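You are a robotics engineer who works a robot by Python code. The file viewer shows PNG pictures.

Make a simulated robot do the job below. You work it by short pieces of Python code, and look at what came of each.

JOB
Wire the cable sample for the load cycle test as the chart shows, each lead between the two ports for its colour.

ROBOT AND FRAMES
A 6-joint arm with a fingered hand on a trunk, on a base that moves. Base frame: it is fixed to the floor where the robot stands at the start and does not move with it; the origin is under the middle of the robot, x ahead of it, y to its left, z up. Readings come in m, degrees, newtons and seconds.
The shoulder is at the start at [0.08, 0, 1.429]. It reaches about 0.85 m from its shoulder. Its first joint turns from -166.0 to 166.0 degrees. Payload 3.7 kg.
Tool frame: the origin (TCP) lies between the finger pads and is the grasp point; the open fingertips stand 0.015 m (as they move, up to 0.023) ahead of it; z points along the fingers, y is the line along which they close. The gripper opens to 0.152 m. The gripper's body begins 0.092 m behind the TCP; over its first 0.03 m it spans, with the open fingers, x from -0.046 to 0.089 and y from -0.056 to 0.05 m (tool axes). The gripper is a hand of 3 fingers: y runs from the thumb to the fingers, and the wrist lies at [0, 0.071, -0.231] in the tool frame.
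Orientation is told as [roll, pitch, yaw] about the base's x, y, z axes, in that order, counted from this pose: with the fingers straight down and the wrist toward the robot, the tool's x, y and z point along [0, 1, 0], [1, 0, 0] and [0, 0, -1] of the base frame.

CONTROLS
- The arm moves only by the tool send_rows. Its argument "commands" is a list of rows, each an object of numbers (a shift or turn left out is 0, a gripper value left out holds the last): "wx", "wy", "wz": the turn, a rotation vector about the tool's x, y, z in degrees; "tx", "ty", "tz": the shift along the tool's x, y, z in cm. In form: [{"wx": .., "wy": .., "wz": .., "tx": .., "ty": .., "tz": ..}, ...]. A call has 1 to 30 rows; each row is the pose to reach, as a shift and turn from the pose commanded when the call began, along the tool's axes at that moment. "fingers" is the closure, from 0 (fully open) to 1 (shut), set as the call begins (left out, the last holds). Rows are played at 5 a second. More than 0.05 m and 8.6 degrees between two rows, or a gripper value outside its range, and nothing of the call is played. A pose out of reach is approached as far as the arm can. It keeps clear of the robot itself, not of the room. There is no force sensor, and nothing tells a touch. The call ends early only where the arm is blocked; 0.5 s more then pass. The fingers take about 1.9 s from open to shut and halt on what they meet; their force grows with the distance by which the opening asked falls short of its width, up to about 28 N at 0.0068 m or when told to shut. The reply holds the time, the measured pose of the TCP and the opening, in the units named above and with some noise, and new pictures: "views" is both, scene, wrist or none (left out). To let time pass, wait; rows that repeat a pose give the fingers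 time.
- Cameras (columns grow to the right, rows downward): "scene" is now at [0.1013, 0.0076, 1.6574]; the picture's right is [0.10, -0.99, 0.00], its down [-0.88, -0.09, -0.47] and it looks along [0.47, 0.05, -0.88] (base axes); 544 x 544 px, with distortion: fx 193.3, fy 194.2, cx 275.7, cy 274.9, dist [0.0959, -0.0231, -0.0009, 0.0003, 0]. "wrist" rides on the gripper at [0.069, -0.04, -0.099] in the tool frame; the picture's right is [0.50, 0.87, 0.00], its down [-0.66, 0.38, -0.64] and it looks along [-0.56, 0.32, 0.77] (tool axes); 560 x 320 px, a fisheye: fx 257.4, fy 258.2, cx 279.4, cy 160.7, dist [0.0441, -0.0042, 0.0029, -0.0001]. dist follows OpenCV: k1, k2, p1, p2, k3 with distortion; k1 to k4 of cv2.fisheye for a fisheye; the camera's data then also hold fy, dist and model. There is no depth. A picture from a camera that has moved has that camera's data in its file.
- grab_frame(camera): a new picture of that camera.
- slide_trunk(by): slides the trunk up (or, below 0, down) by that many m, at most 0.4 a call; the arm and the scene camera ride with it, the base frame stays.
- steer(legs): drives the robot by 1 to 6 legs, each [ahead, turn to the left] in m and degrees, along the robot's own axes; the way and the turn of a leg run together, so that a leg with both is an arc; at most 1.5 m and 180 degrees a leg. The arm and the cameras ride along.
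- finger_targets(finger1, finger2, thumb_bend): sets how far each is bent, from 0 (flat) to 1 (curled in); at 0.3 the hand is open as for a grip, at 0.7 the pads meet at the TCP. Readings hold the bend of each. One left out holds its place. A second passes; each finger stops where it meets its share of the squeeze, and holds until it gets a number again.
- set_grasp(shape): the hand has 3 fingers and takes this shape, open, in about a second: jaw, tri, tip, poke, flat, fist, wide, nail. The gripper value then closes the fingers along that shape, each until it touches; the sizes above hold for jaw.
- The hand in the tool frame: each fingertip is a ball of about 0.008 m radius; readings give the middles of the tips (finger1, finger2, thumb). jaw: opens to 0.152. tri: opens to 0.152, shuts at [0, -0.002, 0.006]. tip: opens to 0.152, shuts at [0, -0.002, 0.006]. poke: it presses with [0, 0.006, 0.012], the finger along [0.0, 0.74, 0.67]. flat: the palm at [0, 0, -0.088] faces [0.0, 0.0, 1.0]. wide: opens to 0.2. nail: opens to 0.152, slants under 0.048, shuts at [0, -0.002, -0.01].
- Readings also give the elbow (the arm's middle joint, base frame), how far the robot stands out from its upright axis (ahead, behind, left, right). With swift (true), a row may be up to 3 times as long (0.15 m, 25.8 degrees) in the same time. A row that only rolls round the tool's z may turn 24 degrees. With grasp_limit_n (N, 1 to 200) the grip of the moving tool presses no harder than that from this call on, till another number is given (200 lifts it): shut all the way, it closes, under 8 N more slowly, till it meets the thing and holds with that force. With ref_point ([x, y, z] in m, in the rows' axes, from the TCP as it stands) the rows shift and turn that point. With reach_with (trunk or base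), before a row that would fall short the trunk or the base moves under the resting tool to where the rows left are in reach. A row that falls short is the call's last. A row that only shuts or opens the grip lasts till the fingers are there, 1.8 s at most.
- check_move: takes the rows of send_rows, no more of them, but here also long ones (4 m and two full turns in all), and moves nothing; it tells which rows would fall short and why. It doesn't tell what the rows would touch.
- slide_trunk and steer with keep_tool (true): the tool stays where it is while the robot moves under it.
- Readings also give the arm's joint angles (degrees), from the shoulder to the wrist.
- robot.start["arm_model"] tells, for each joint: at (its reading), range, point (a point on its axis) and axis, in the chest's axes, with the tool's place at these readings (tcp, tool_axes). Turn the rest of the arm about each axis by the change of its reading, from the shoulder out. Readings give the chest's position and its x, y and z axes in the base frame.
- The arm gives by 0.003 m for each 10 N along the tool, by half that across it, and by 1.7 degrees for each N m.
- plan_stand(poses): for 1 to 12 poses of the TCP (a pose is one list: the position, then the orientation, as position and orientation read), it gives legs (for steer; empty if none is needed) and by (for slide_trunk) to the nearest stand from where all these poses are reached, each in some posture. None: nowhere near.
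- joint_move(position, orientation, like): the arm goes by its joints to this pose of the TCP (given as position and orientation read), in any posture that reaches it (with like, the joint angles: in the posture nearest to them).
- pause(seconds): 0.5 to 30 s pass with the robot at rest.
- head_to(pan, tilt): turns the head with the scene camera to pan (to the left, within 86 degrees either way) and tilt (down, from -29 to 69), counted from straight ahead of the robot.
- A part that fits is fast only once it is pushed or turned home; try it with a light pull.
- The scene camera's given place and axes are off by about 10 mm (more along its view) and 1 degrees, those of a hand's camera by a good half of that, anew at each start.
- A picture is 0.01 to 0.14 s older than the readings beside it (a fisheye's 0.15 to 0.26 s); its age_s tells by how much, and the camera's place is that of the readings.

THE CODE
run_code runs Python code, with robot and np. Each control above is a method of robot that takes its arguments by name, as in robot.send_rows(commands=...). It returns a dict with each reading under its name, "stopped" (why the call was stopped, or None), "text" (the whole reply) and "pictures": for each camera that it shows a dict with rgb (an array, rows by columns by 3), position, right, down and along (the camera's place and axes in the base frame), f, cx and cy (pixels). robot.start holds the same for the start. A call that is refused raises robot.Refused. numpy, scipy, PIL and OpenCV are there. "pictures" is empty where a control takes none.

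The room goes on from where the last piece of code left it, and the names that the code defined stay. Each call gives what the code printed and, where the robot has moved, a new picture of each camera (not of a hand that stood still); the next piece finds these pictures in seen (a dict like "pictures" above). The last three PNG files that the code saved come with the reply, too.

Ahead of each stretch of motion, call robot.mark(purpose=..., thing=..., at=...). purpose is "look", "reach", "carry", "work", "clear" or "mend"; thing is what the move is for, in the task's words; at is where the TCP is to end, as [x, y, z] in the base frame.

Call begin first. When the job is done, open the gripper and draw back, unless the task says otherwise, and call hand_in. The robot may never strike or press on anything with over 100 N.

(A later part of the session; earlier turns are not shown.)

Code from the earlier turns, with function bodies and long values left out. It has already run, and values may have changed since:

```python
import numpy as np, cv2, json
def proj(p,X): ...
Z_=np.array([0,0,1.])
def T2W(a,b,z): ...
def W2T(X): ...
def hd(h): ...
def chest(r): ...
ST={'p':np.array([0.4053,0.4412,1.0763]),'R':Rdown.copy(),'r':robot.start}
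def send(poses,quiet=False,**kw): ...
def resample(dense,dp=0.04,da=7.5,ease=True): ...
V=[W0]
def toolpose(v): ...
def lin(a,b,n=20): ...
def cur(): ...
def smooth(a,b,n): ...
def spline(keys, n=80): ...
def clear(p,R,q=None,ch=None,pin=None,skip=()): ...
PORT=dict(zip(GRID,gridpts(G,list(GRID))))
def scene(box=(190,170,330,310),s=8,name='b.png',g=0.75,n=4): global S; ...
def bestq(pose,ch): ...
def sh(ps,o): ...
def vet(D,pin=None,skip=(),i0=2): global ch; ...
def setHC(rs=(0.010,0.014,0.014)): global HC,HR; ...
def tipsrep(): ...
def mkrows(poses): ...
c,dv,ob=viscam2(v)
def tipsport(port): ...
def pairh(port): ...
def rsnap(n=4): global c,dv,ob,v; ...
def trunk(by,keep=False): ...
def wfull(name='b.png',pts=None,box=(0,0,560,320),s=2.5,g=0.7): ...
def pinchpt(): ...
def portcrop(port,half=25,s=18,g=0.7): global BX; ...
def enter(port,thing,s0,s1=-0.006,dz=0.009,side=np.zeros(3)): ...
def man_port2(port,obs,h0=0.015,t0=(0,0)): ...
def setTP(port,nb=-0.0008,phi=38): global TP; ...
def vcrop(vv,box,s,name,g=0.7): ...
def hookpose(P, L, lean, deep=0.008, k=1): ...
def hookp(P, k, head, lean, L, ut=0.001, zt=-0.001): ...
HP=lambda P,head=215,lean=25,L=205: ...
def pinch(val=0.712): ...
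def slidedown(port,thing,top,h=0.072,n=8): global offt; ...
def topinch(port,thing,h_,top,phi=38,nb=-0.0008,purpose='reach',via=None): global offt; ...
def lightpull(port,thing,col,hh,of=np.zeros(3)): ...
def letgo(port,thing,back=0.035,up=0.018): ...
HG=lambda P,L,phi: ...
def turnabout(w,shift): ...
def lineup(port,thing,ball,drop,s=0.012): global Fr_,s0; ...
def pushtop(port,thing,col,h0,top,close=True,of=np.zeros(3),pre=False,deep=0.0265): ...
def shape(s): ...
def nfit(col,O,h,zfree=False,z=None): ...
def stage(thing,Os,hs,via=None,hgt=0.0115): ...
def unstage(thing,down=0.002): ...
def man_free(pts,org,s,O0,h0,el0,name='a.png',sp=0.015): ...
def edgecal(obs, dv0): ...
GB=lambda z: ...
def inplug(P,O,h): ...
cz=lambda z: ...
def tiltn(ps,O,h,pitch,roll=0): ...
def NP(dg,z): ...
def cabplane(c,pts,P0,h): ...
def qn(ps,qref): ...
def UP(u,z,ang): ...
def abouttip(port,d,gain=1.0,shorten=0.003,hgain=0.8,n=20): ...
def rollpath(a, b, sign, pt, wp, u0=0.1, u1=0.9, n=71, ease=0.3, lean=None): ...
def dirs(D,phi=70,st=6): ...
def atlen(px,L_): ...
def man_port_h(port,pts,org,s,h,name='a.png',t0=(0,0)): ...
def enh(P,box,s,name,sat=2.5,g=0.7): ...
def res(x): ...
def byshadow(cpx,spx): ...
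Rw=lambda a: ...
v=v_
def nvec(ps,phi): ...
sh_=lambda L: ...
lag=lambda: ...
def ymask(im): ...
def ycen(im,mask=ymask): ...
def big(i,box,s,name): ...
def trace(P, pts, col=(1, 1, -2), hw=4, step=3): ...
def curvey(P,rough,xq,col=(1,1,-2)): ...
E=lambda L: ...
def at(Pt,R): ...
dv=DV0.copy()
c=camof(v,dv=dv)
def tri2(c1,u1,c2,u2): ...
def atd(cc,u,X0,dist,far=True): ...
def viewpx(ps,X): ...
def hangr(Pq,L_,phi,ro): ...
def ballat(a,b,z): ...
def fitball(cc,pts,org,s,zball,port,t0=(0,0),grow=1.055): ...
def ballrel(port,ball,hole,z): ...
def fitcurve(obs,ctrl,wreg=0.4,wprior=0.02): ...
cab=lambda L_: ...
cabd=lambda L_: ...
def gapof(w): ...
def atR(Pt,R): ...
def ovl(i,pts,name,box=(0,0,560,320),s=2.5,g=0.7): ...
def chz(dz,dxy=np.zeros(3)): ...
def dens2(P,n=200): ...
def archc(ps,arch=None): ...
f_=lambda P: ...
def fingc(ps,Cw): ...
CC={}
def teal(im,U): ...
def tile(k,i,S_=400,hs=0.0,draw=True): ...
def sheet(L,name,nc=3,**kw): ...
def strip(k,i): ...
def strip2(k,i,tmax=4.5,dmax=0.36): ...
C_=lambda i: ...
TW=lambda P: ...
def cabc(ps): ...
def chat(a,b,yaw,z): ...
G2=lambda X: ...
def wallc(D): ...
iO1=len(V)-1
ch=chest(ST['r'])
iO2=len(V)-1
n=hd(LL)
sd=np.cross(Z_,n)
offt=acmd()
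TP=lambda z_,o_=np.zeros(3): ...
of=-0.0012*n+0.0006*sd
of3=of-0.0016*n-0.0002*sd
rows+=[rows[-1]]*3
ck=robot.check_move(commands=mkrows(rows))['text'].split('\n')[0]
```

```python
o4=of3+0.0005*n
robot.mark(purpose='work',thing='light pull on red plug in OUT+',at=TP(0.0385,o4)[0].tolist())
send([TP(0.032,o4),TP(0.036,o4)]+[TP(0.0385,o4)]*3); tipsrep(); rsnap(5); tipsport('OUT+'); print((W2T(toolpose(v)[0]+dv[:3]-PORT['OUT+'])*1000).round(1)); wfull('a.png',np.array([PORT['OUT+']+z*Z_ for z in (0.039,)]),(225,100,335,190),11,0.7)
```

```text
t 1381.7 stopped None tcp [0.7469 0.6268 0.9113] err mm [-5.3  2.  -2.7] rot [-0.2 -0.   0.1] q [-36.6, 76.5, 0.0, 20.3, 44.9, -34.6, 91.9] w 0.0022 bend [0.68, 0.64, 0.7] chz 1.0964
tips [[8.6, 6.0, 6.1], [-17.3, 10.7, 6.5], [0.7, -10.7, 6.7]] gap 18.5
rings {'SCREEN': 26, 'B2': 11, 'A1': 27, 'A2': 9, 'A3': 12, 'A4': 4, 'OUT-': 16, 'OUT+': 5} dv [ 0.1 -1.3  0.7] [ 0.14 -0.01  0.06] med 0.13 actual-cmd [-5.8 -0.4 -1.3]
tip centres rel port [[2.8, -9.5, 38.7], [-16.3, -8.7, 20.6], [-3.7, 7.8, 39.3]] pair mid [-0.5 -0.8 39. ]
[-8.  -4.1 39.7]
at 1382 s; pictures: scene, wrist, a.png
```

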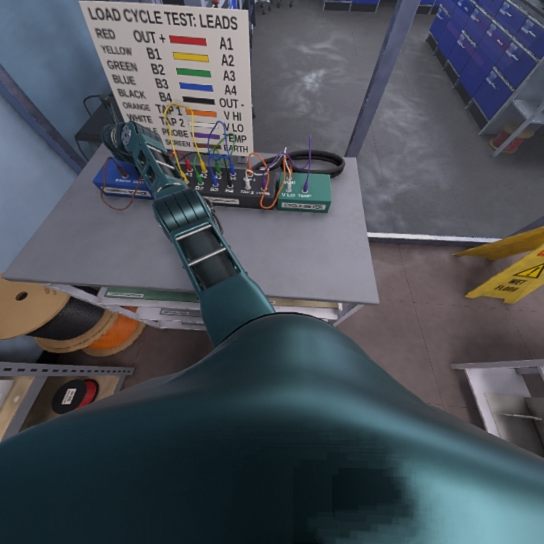

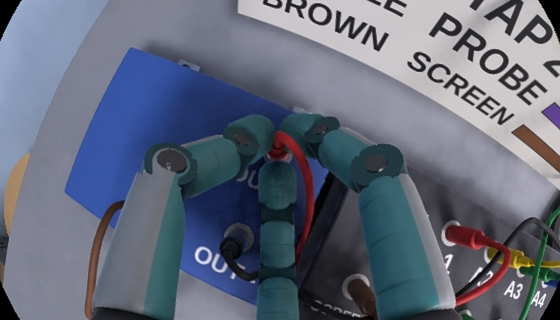

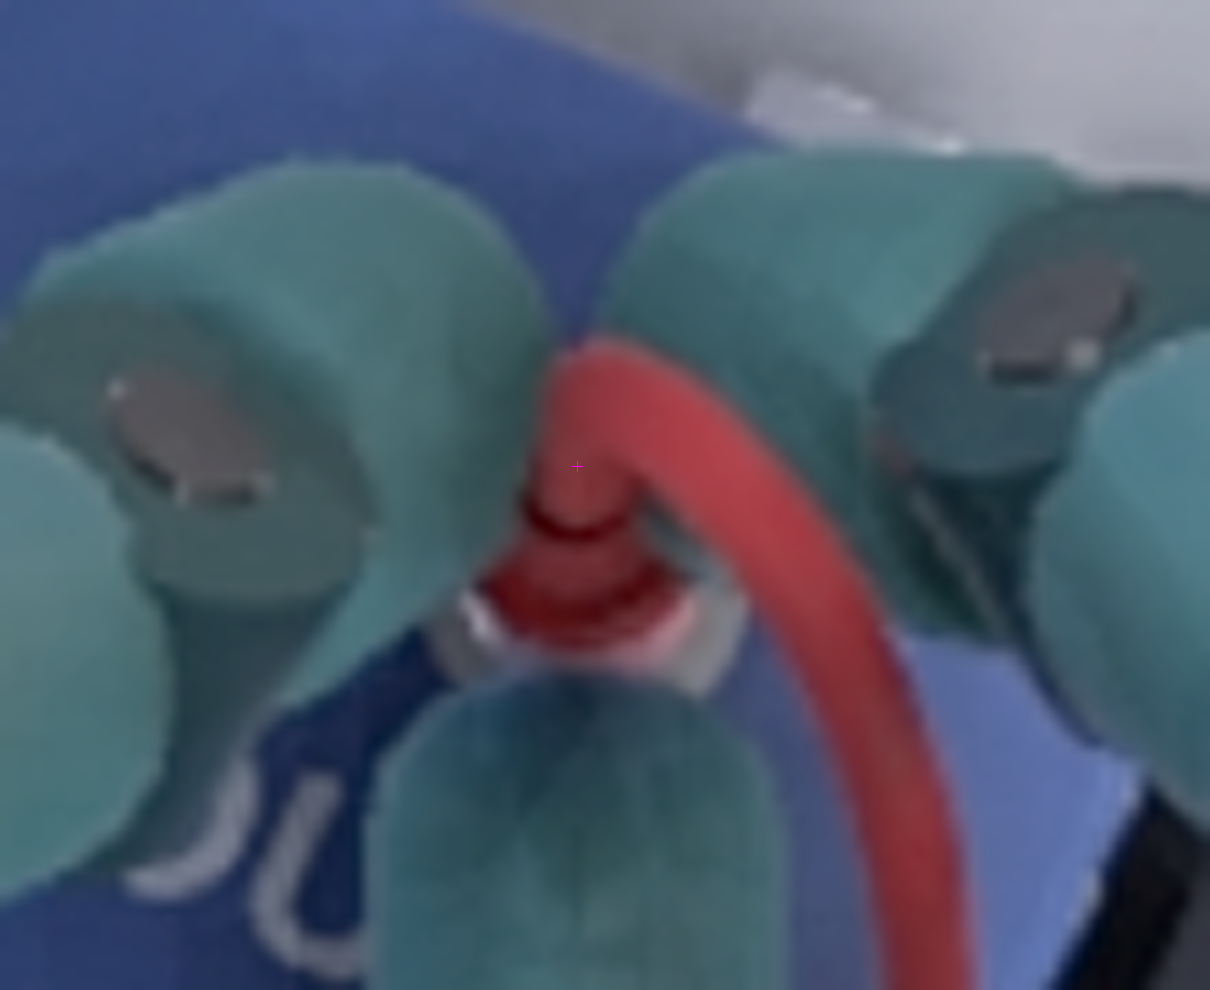

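```python
a0=TP(0.036,o4); up=TP(0.088,of); via=sh(G2(T2W(0.725,0.615,0.992)),offt); back=sh(G2(T2W(0.60,0.56,1.0)),offt)
rows=[a0,a0]+[TP(z,of) for z in (0.040,0.048,0.060,0.074)]+resample(spline([TP(0.074,of),up,via,back]),dp=0.022,ease=False)+[back]*3
setHC((0.019,0.019,0.019)); print(len(rows),[min(cabc((p+offt,R)).values()) for p,R in rows]); ck=robot.check_move(commands=mkrows(rows))['text'].split('\n')[0]; print(ck, clear(*back,bestq(back,ch)[0],ch))
if 'every row' in ck:
    robot.mark(purpose='clear',thing='red plug seated in OUT+',at=back[0].tolist()); send([a0],quiet=True); send(rows,fingers=0.865); rsnap(8); iO3=len(V)-1; CC[iO3]=(c,ob)
    for k in ('OUT+','OUT-','EARTH','SCREEN','A1','A2','B1','B2','A3','A4'):
        s=strip2(k,iO3)
        if s: print(k,np.round(s,2),'gap',round(2*(7.95-(s[1]+s[2])/2)/s[0],1))
    s=strip2('OUT+',iO2); print('before',np.round(s,2),round(2*(7.95-(s[1]+s[2])/2)/s[0],1))
    sheet([('OUT+',iO2),('OUT+',iO3),('OUT-',iO3),('EARTH',iO3),('SCREEN',iO3),('A1',iO3)],'a.png'); wfull('b.png')
```

```text
19 [0, 0, -2, -2, -4, -9, 9, 20, 25, 29, 30, 32, 35, 42, 55, 69, 69, 69, 69]
every row is in reach {'table': (34, 22), 'box': (115, 6), 'chart': (197, 2), 'plugs': (108, 0)}
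t 1386.2 stopped None tcp [0.5902 0.5573 1.0001] err mm [-5.3  1.6 -2.4] rot [ 0.  -0.2  0.2] q [-41.3, 52.2, 0.0, 101.7, 19.3, -82.8, 130.3] w 0.0216 bend [0.65, 0.65, 0.64] chz 1.0964
rings {'SCREEN': 19, 'B1': 24, 'B2': 18, 'B3': 23, 'B4': 25, 'TAP2': 23, 'A1': 15, 'A2': 24, 'A3': 26, 'A4': 25, 'TAP1': 16, 'OUT-': 26, 'EARTH': 27, 'OUT+': 25} dv [-1.4 -1.5 -0.3] [ 0.1  -0.07  0.11] med 0.1 actual-cmd [-6.7 -1.2 -1.7]
OUT+ [0.77 5.9  9.5  0.32 1.56] gap 0.6
OUT- [0.56 5.7  9.6  0.29 1.29] gap 1.1
EARTH [0.71 6.2  9.6  0.31 1.47] gap 0.1
SCREEN [0.47 6.1  9.5  0.28 1.2 ] gap 0.6
A1 [0.75 5.9  9.1  0.31 1.53] gap 1.2
A2 [0.84 6.   9.5  0.33 1.67] gap 0.5
B1 [0.53 6.3  9.4  0.28 1.25] gap 0.4
B2 [0.65 5.8  9.6  0.3  1.39] gap 0.8
A3 [0.96 5.5  9.6  0.35 1.88] gap 0.8
before [ 0.41  5.5  10.    0.31  1.29] 1.0
at 1386 s; pictures: scene, wrist, a.png, b.png
```

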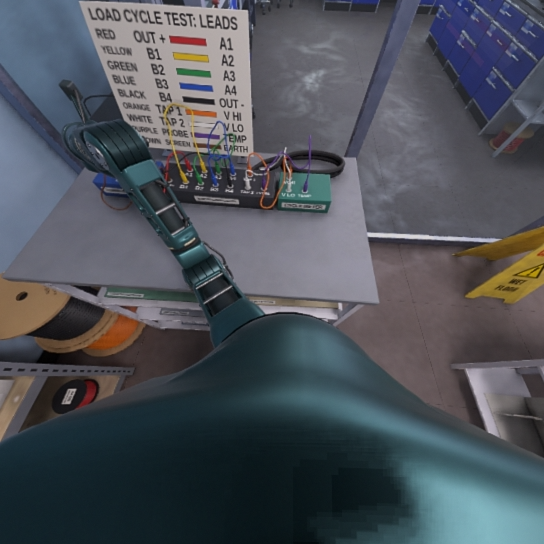

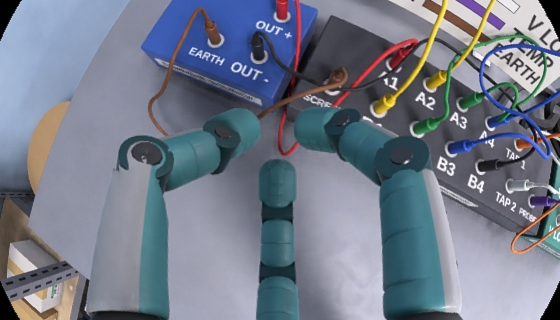

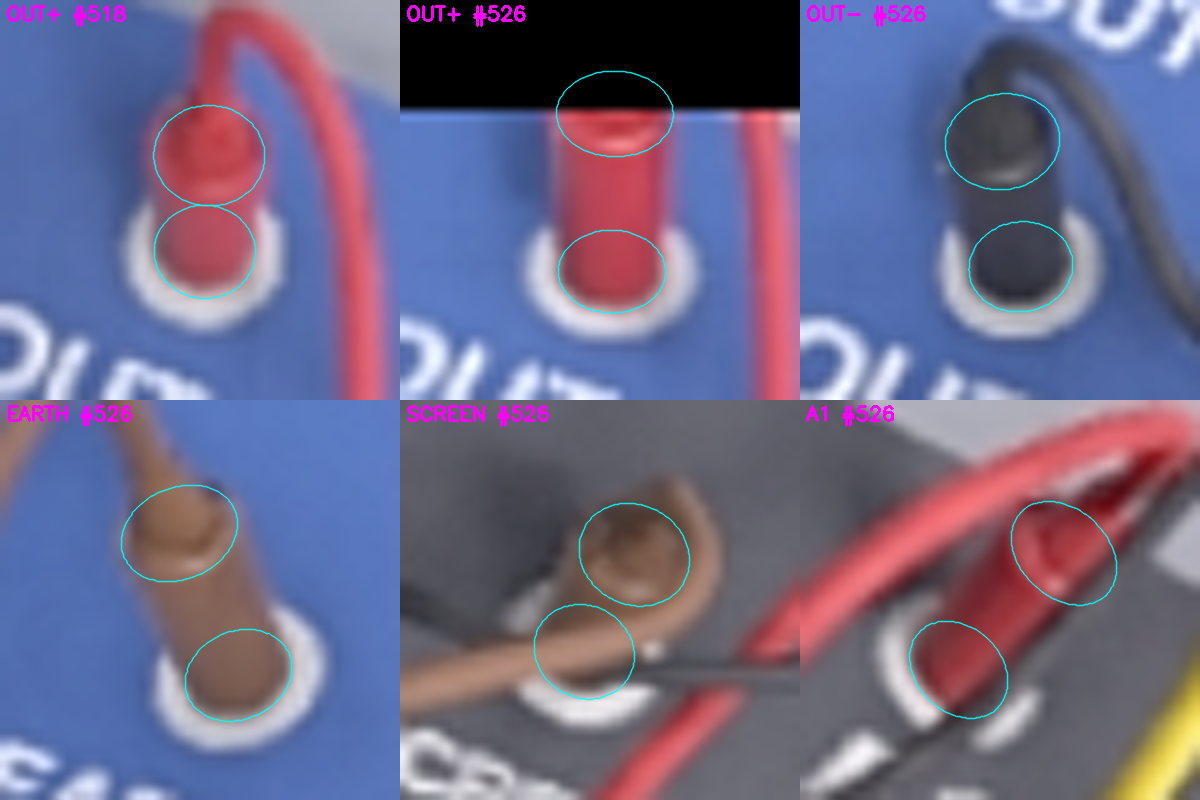

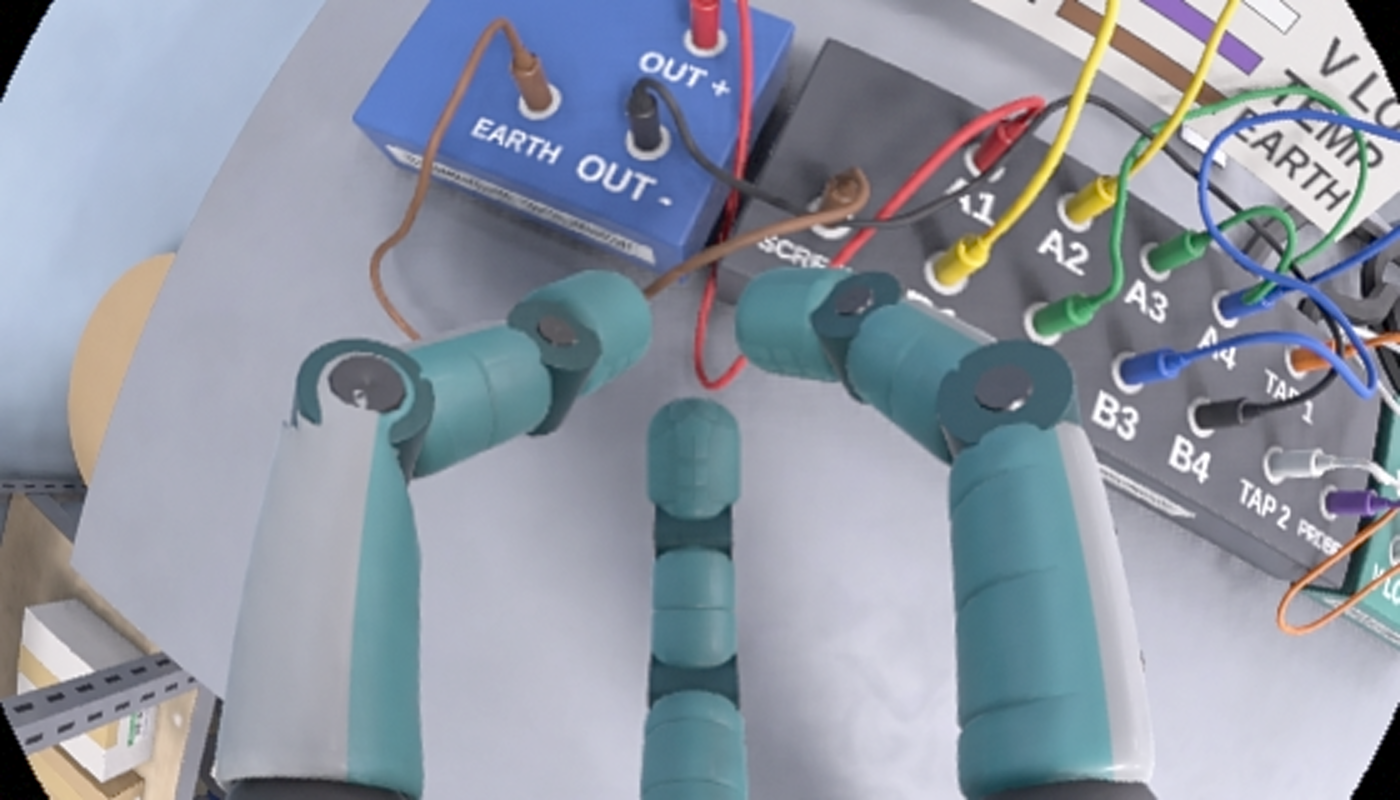

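```python
scene((70,0,345,230),4.6,'a.png',0.85,10); big(iO3,(330,20,560,250),4.5,'b.png'); big(iO1,(230,0,560,300),3.6,'c.png')
```

```text
at 1386 s; pictures: a.png, b.png, c.png
```

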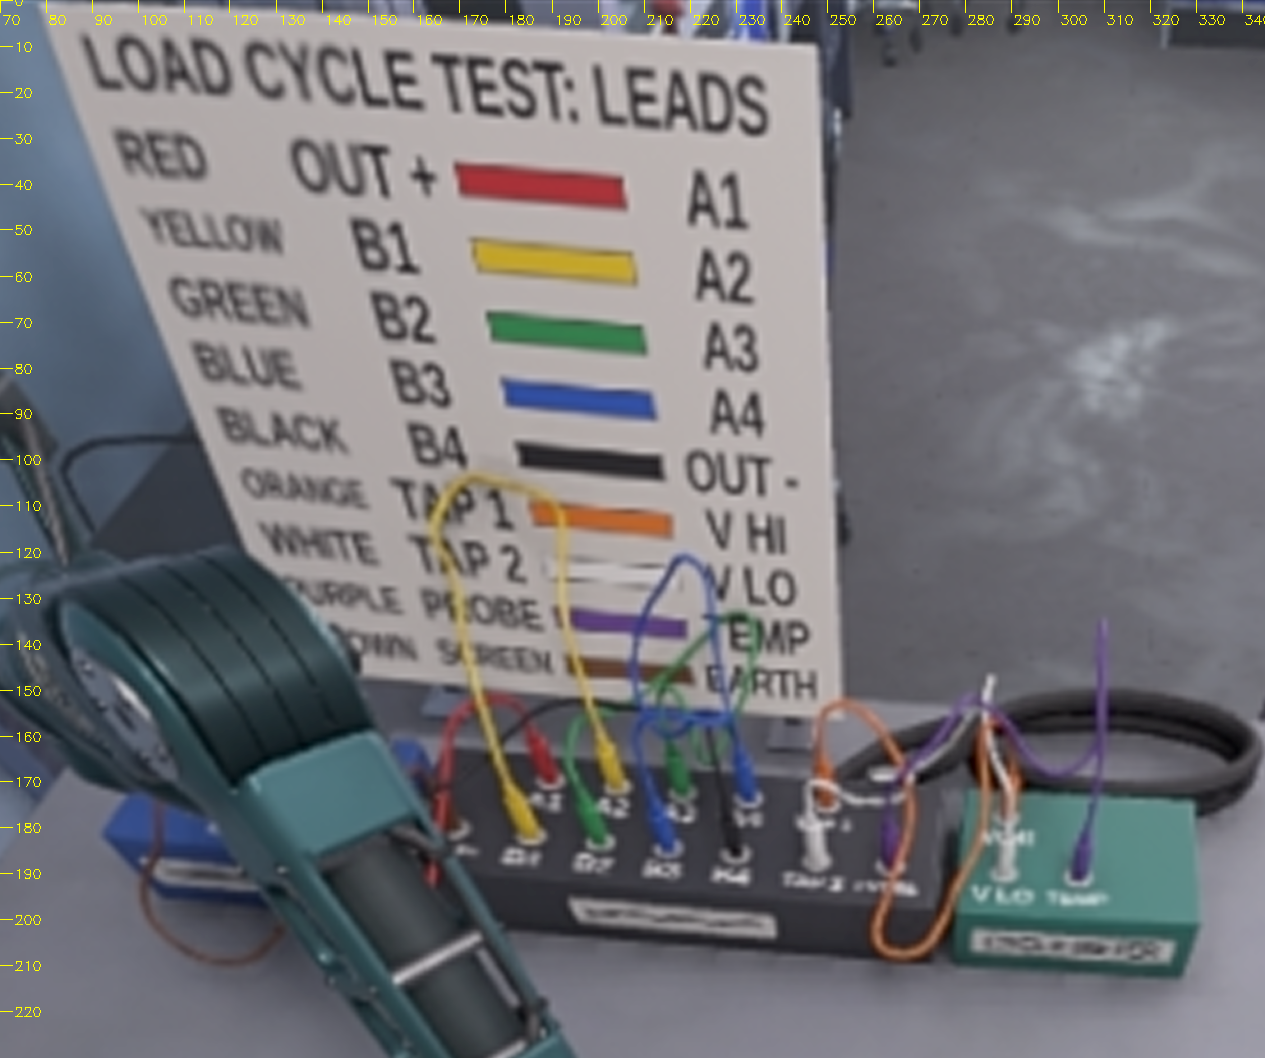

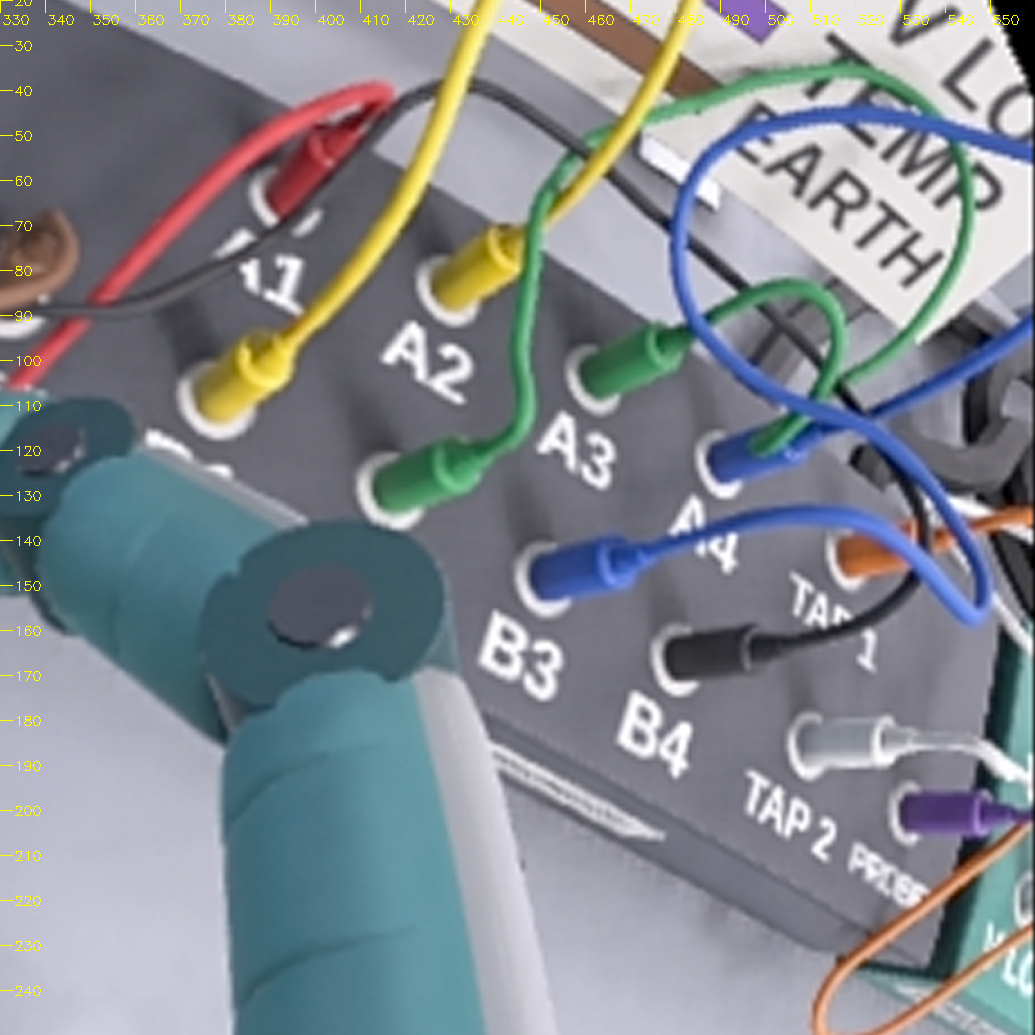

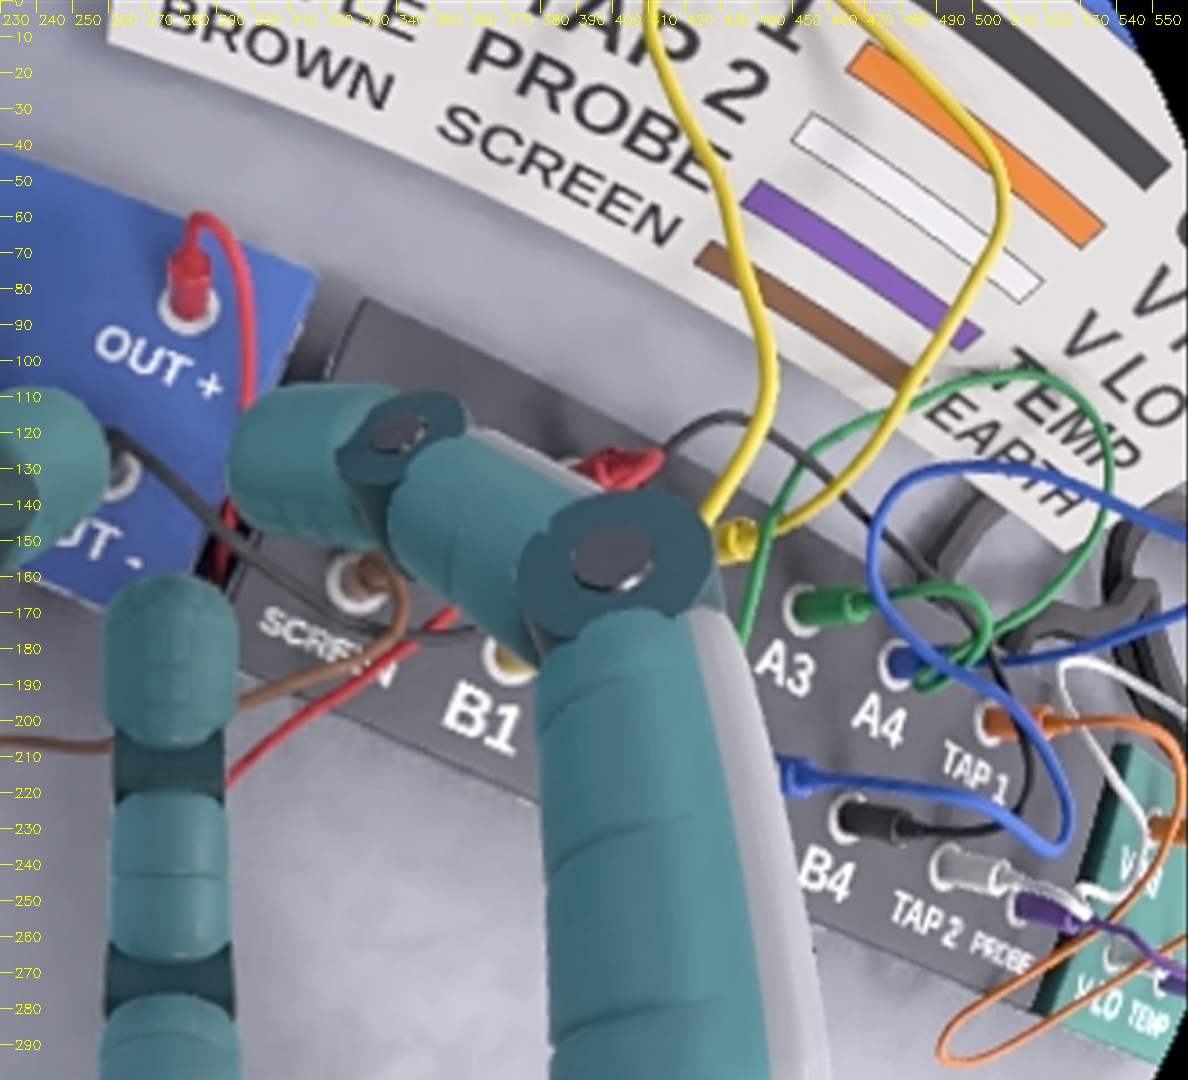

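```python
p0,R0_=cur(); fin=p0+0.17*Z_+0.12*hd(205)
robot.mark(purpose='clear',thing='wired cable sample',at=fin.tolist()); trunk(0.17); ch=chest(ST['r'])
tg=(cur()[0]+0.12*hd(205),R0_); setHC((0.084,0.084,0.084)); m_,c_=vet(lin(cur(),tg,8))
ck=robot.check_move(commands=mkrows(smooth(cur(),tg,8)))['text'].split('\n')[0]; print(ck)
if 'every row' in ck and c_>30: send(smooth(cur(),tg,8)+[tg]*2,fingers=0.0)
scene((100,50,345,260),5,'a.png',0.85,8); print(ST['r']['grip_width'])
```

```text
t 1388.9 stopped None tcp [0.5896 0.557  1.1698] err mm [-5.9  1.3 -1.4] rot [ 0.  -0.1  0.2] q [-41.4, 52.3, 0.0, 101.7, 19.3, -82.9, 130.4] w 0.0216 bend [0.65, 0.65, 0.64] chz 1.2651
q end [ -46.   45.    0.  129.   15. -102.  138.] margin 13.2 min|q6| 82.0 {'table': (166, 22, 7), 'box': (257, 6, 2), 'chart': (184, 2, 2), 'plugs': (250, 6, 2)}
every row is in reach
t 1391.0 stopped None tcp [0.4801 0.5066 1.1699] err mm [-6.7  1.6 -1.3] rot [ 0.  -0.2  0.2] q [-47.2, 44.5, 0.0, 130.1, 13.9, -102.1, 137.7] w 0.1516 bend [0.3, 0.3, 0.3] chz 1.2651
0.1516
at 1391 s; pictures: scene, wrist, a.png
```

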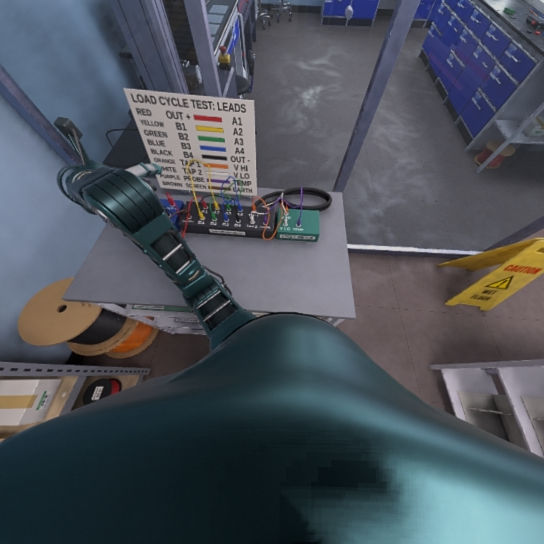

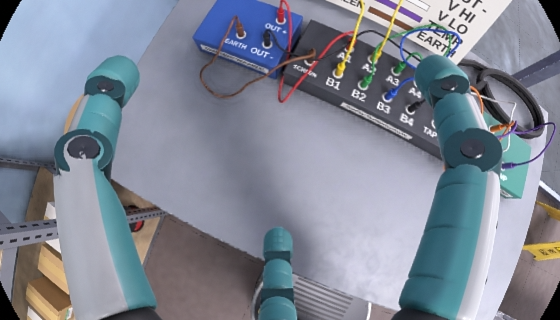

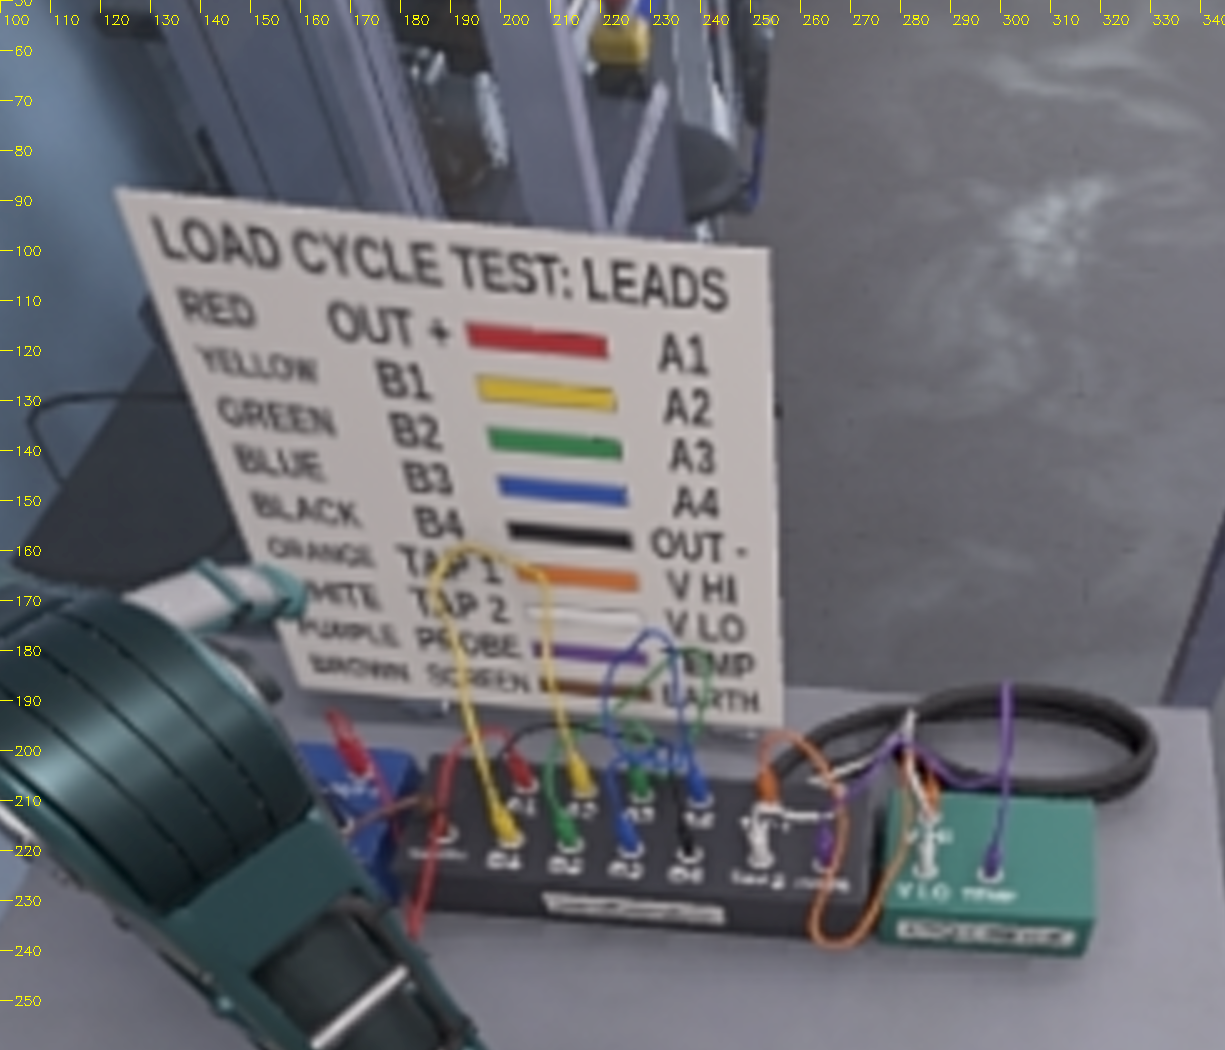

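Request:
hand_in()

```text
Handed in.
```

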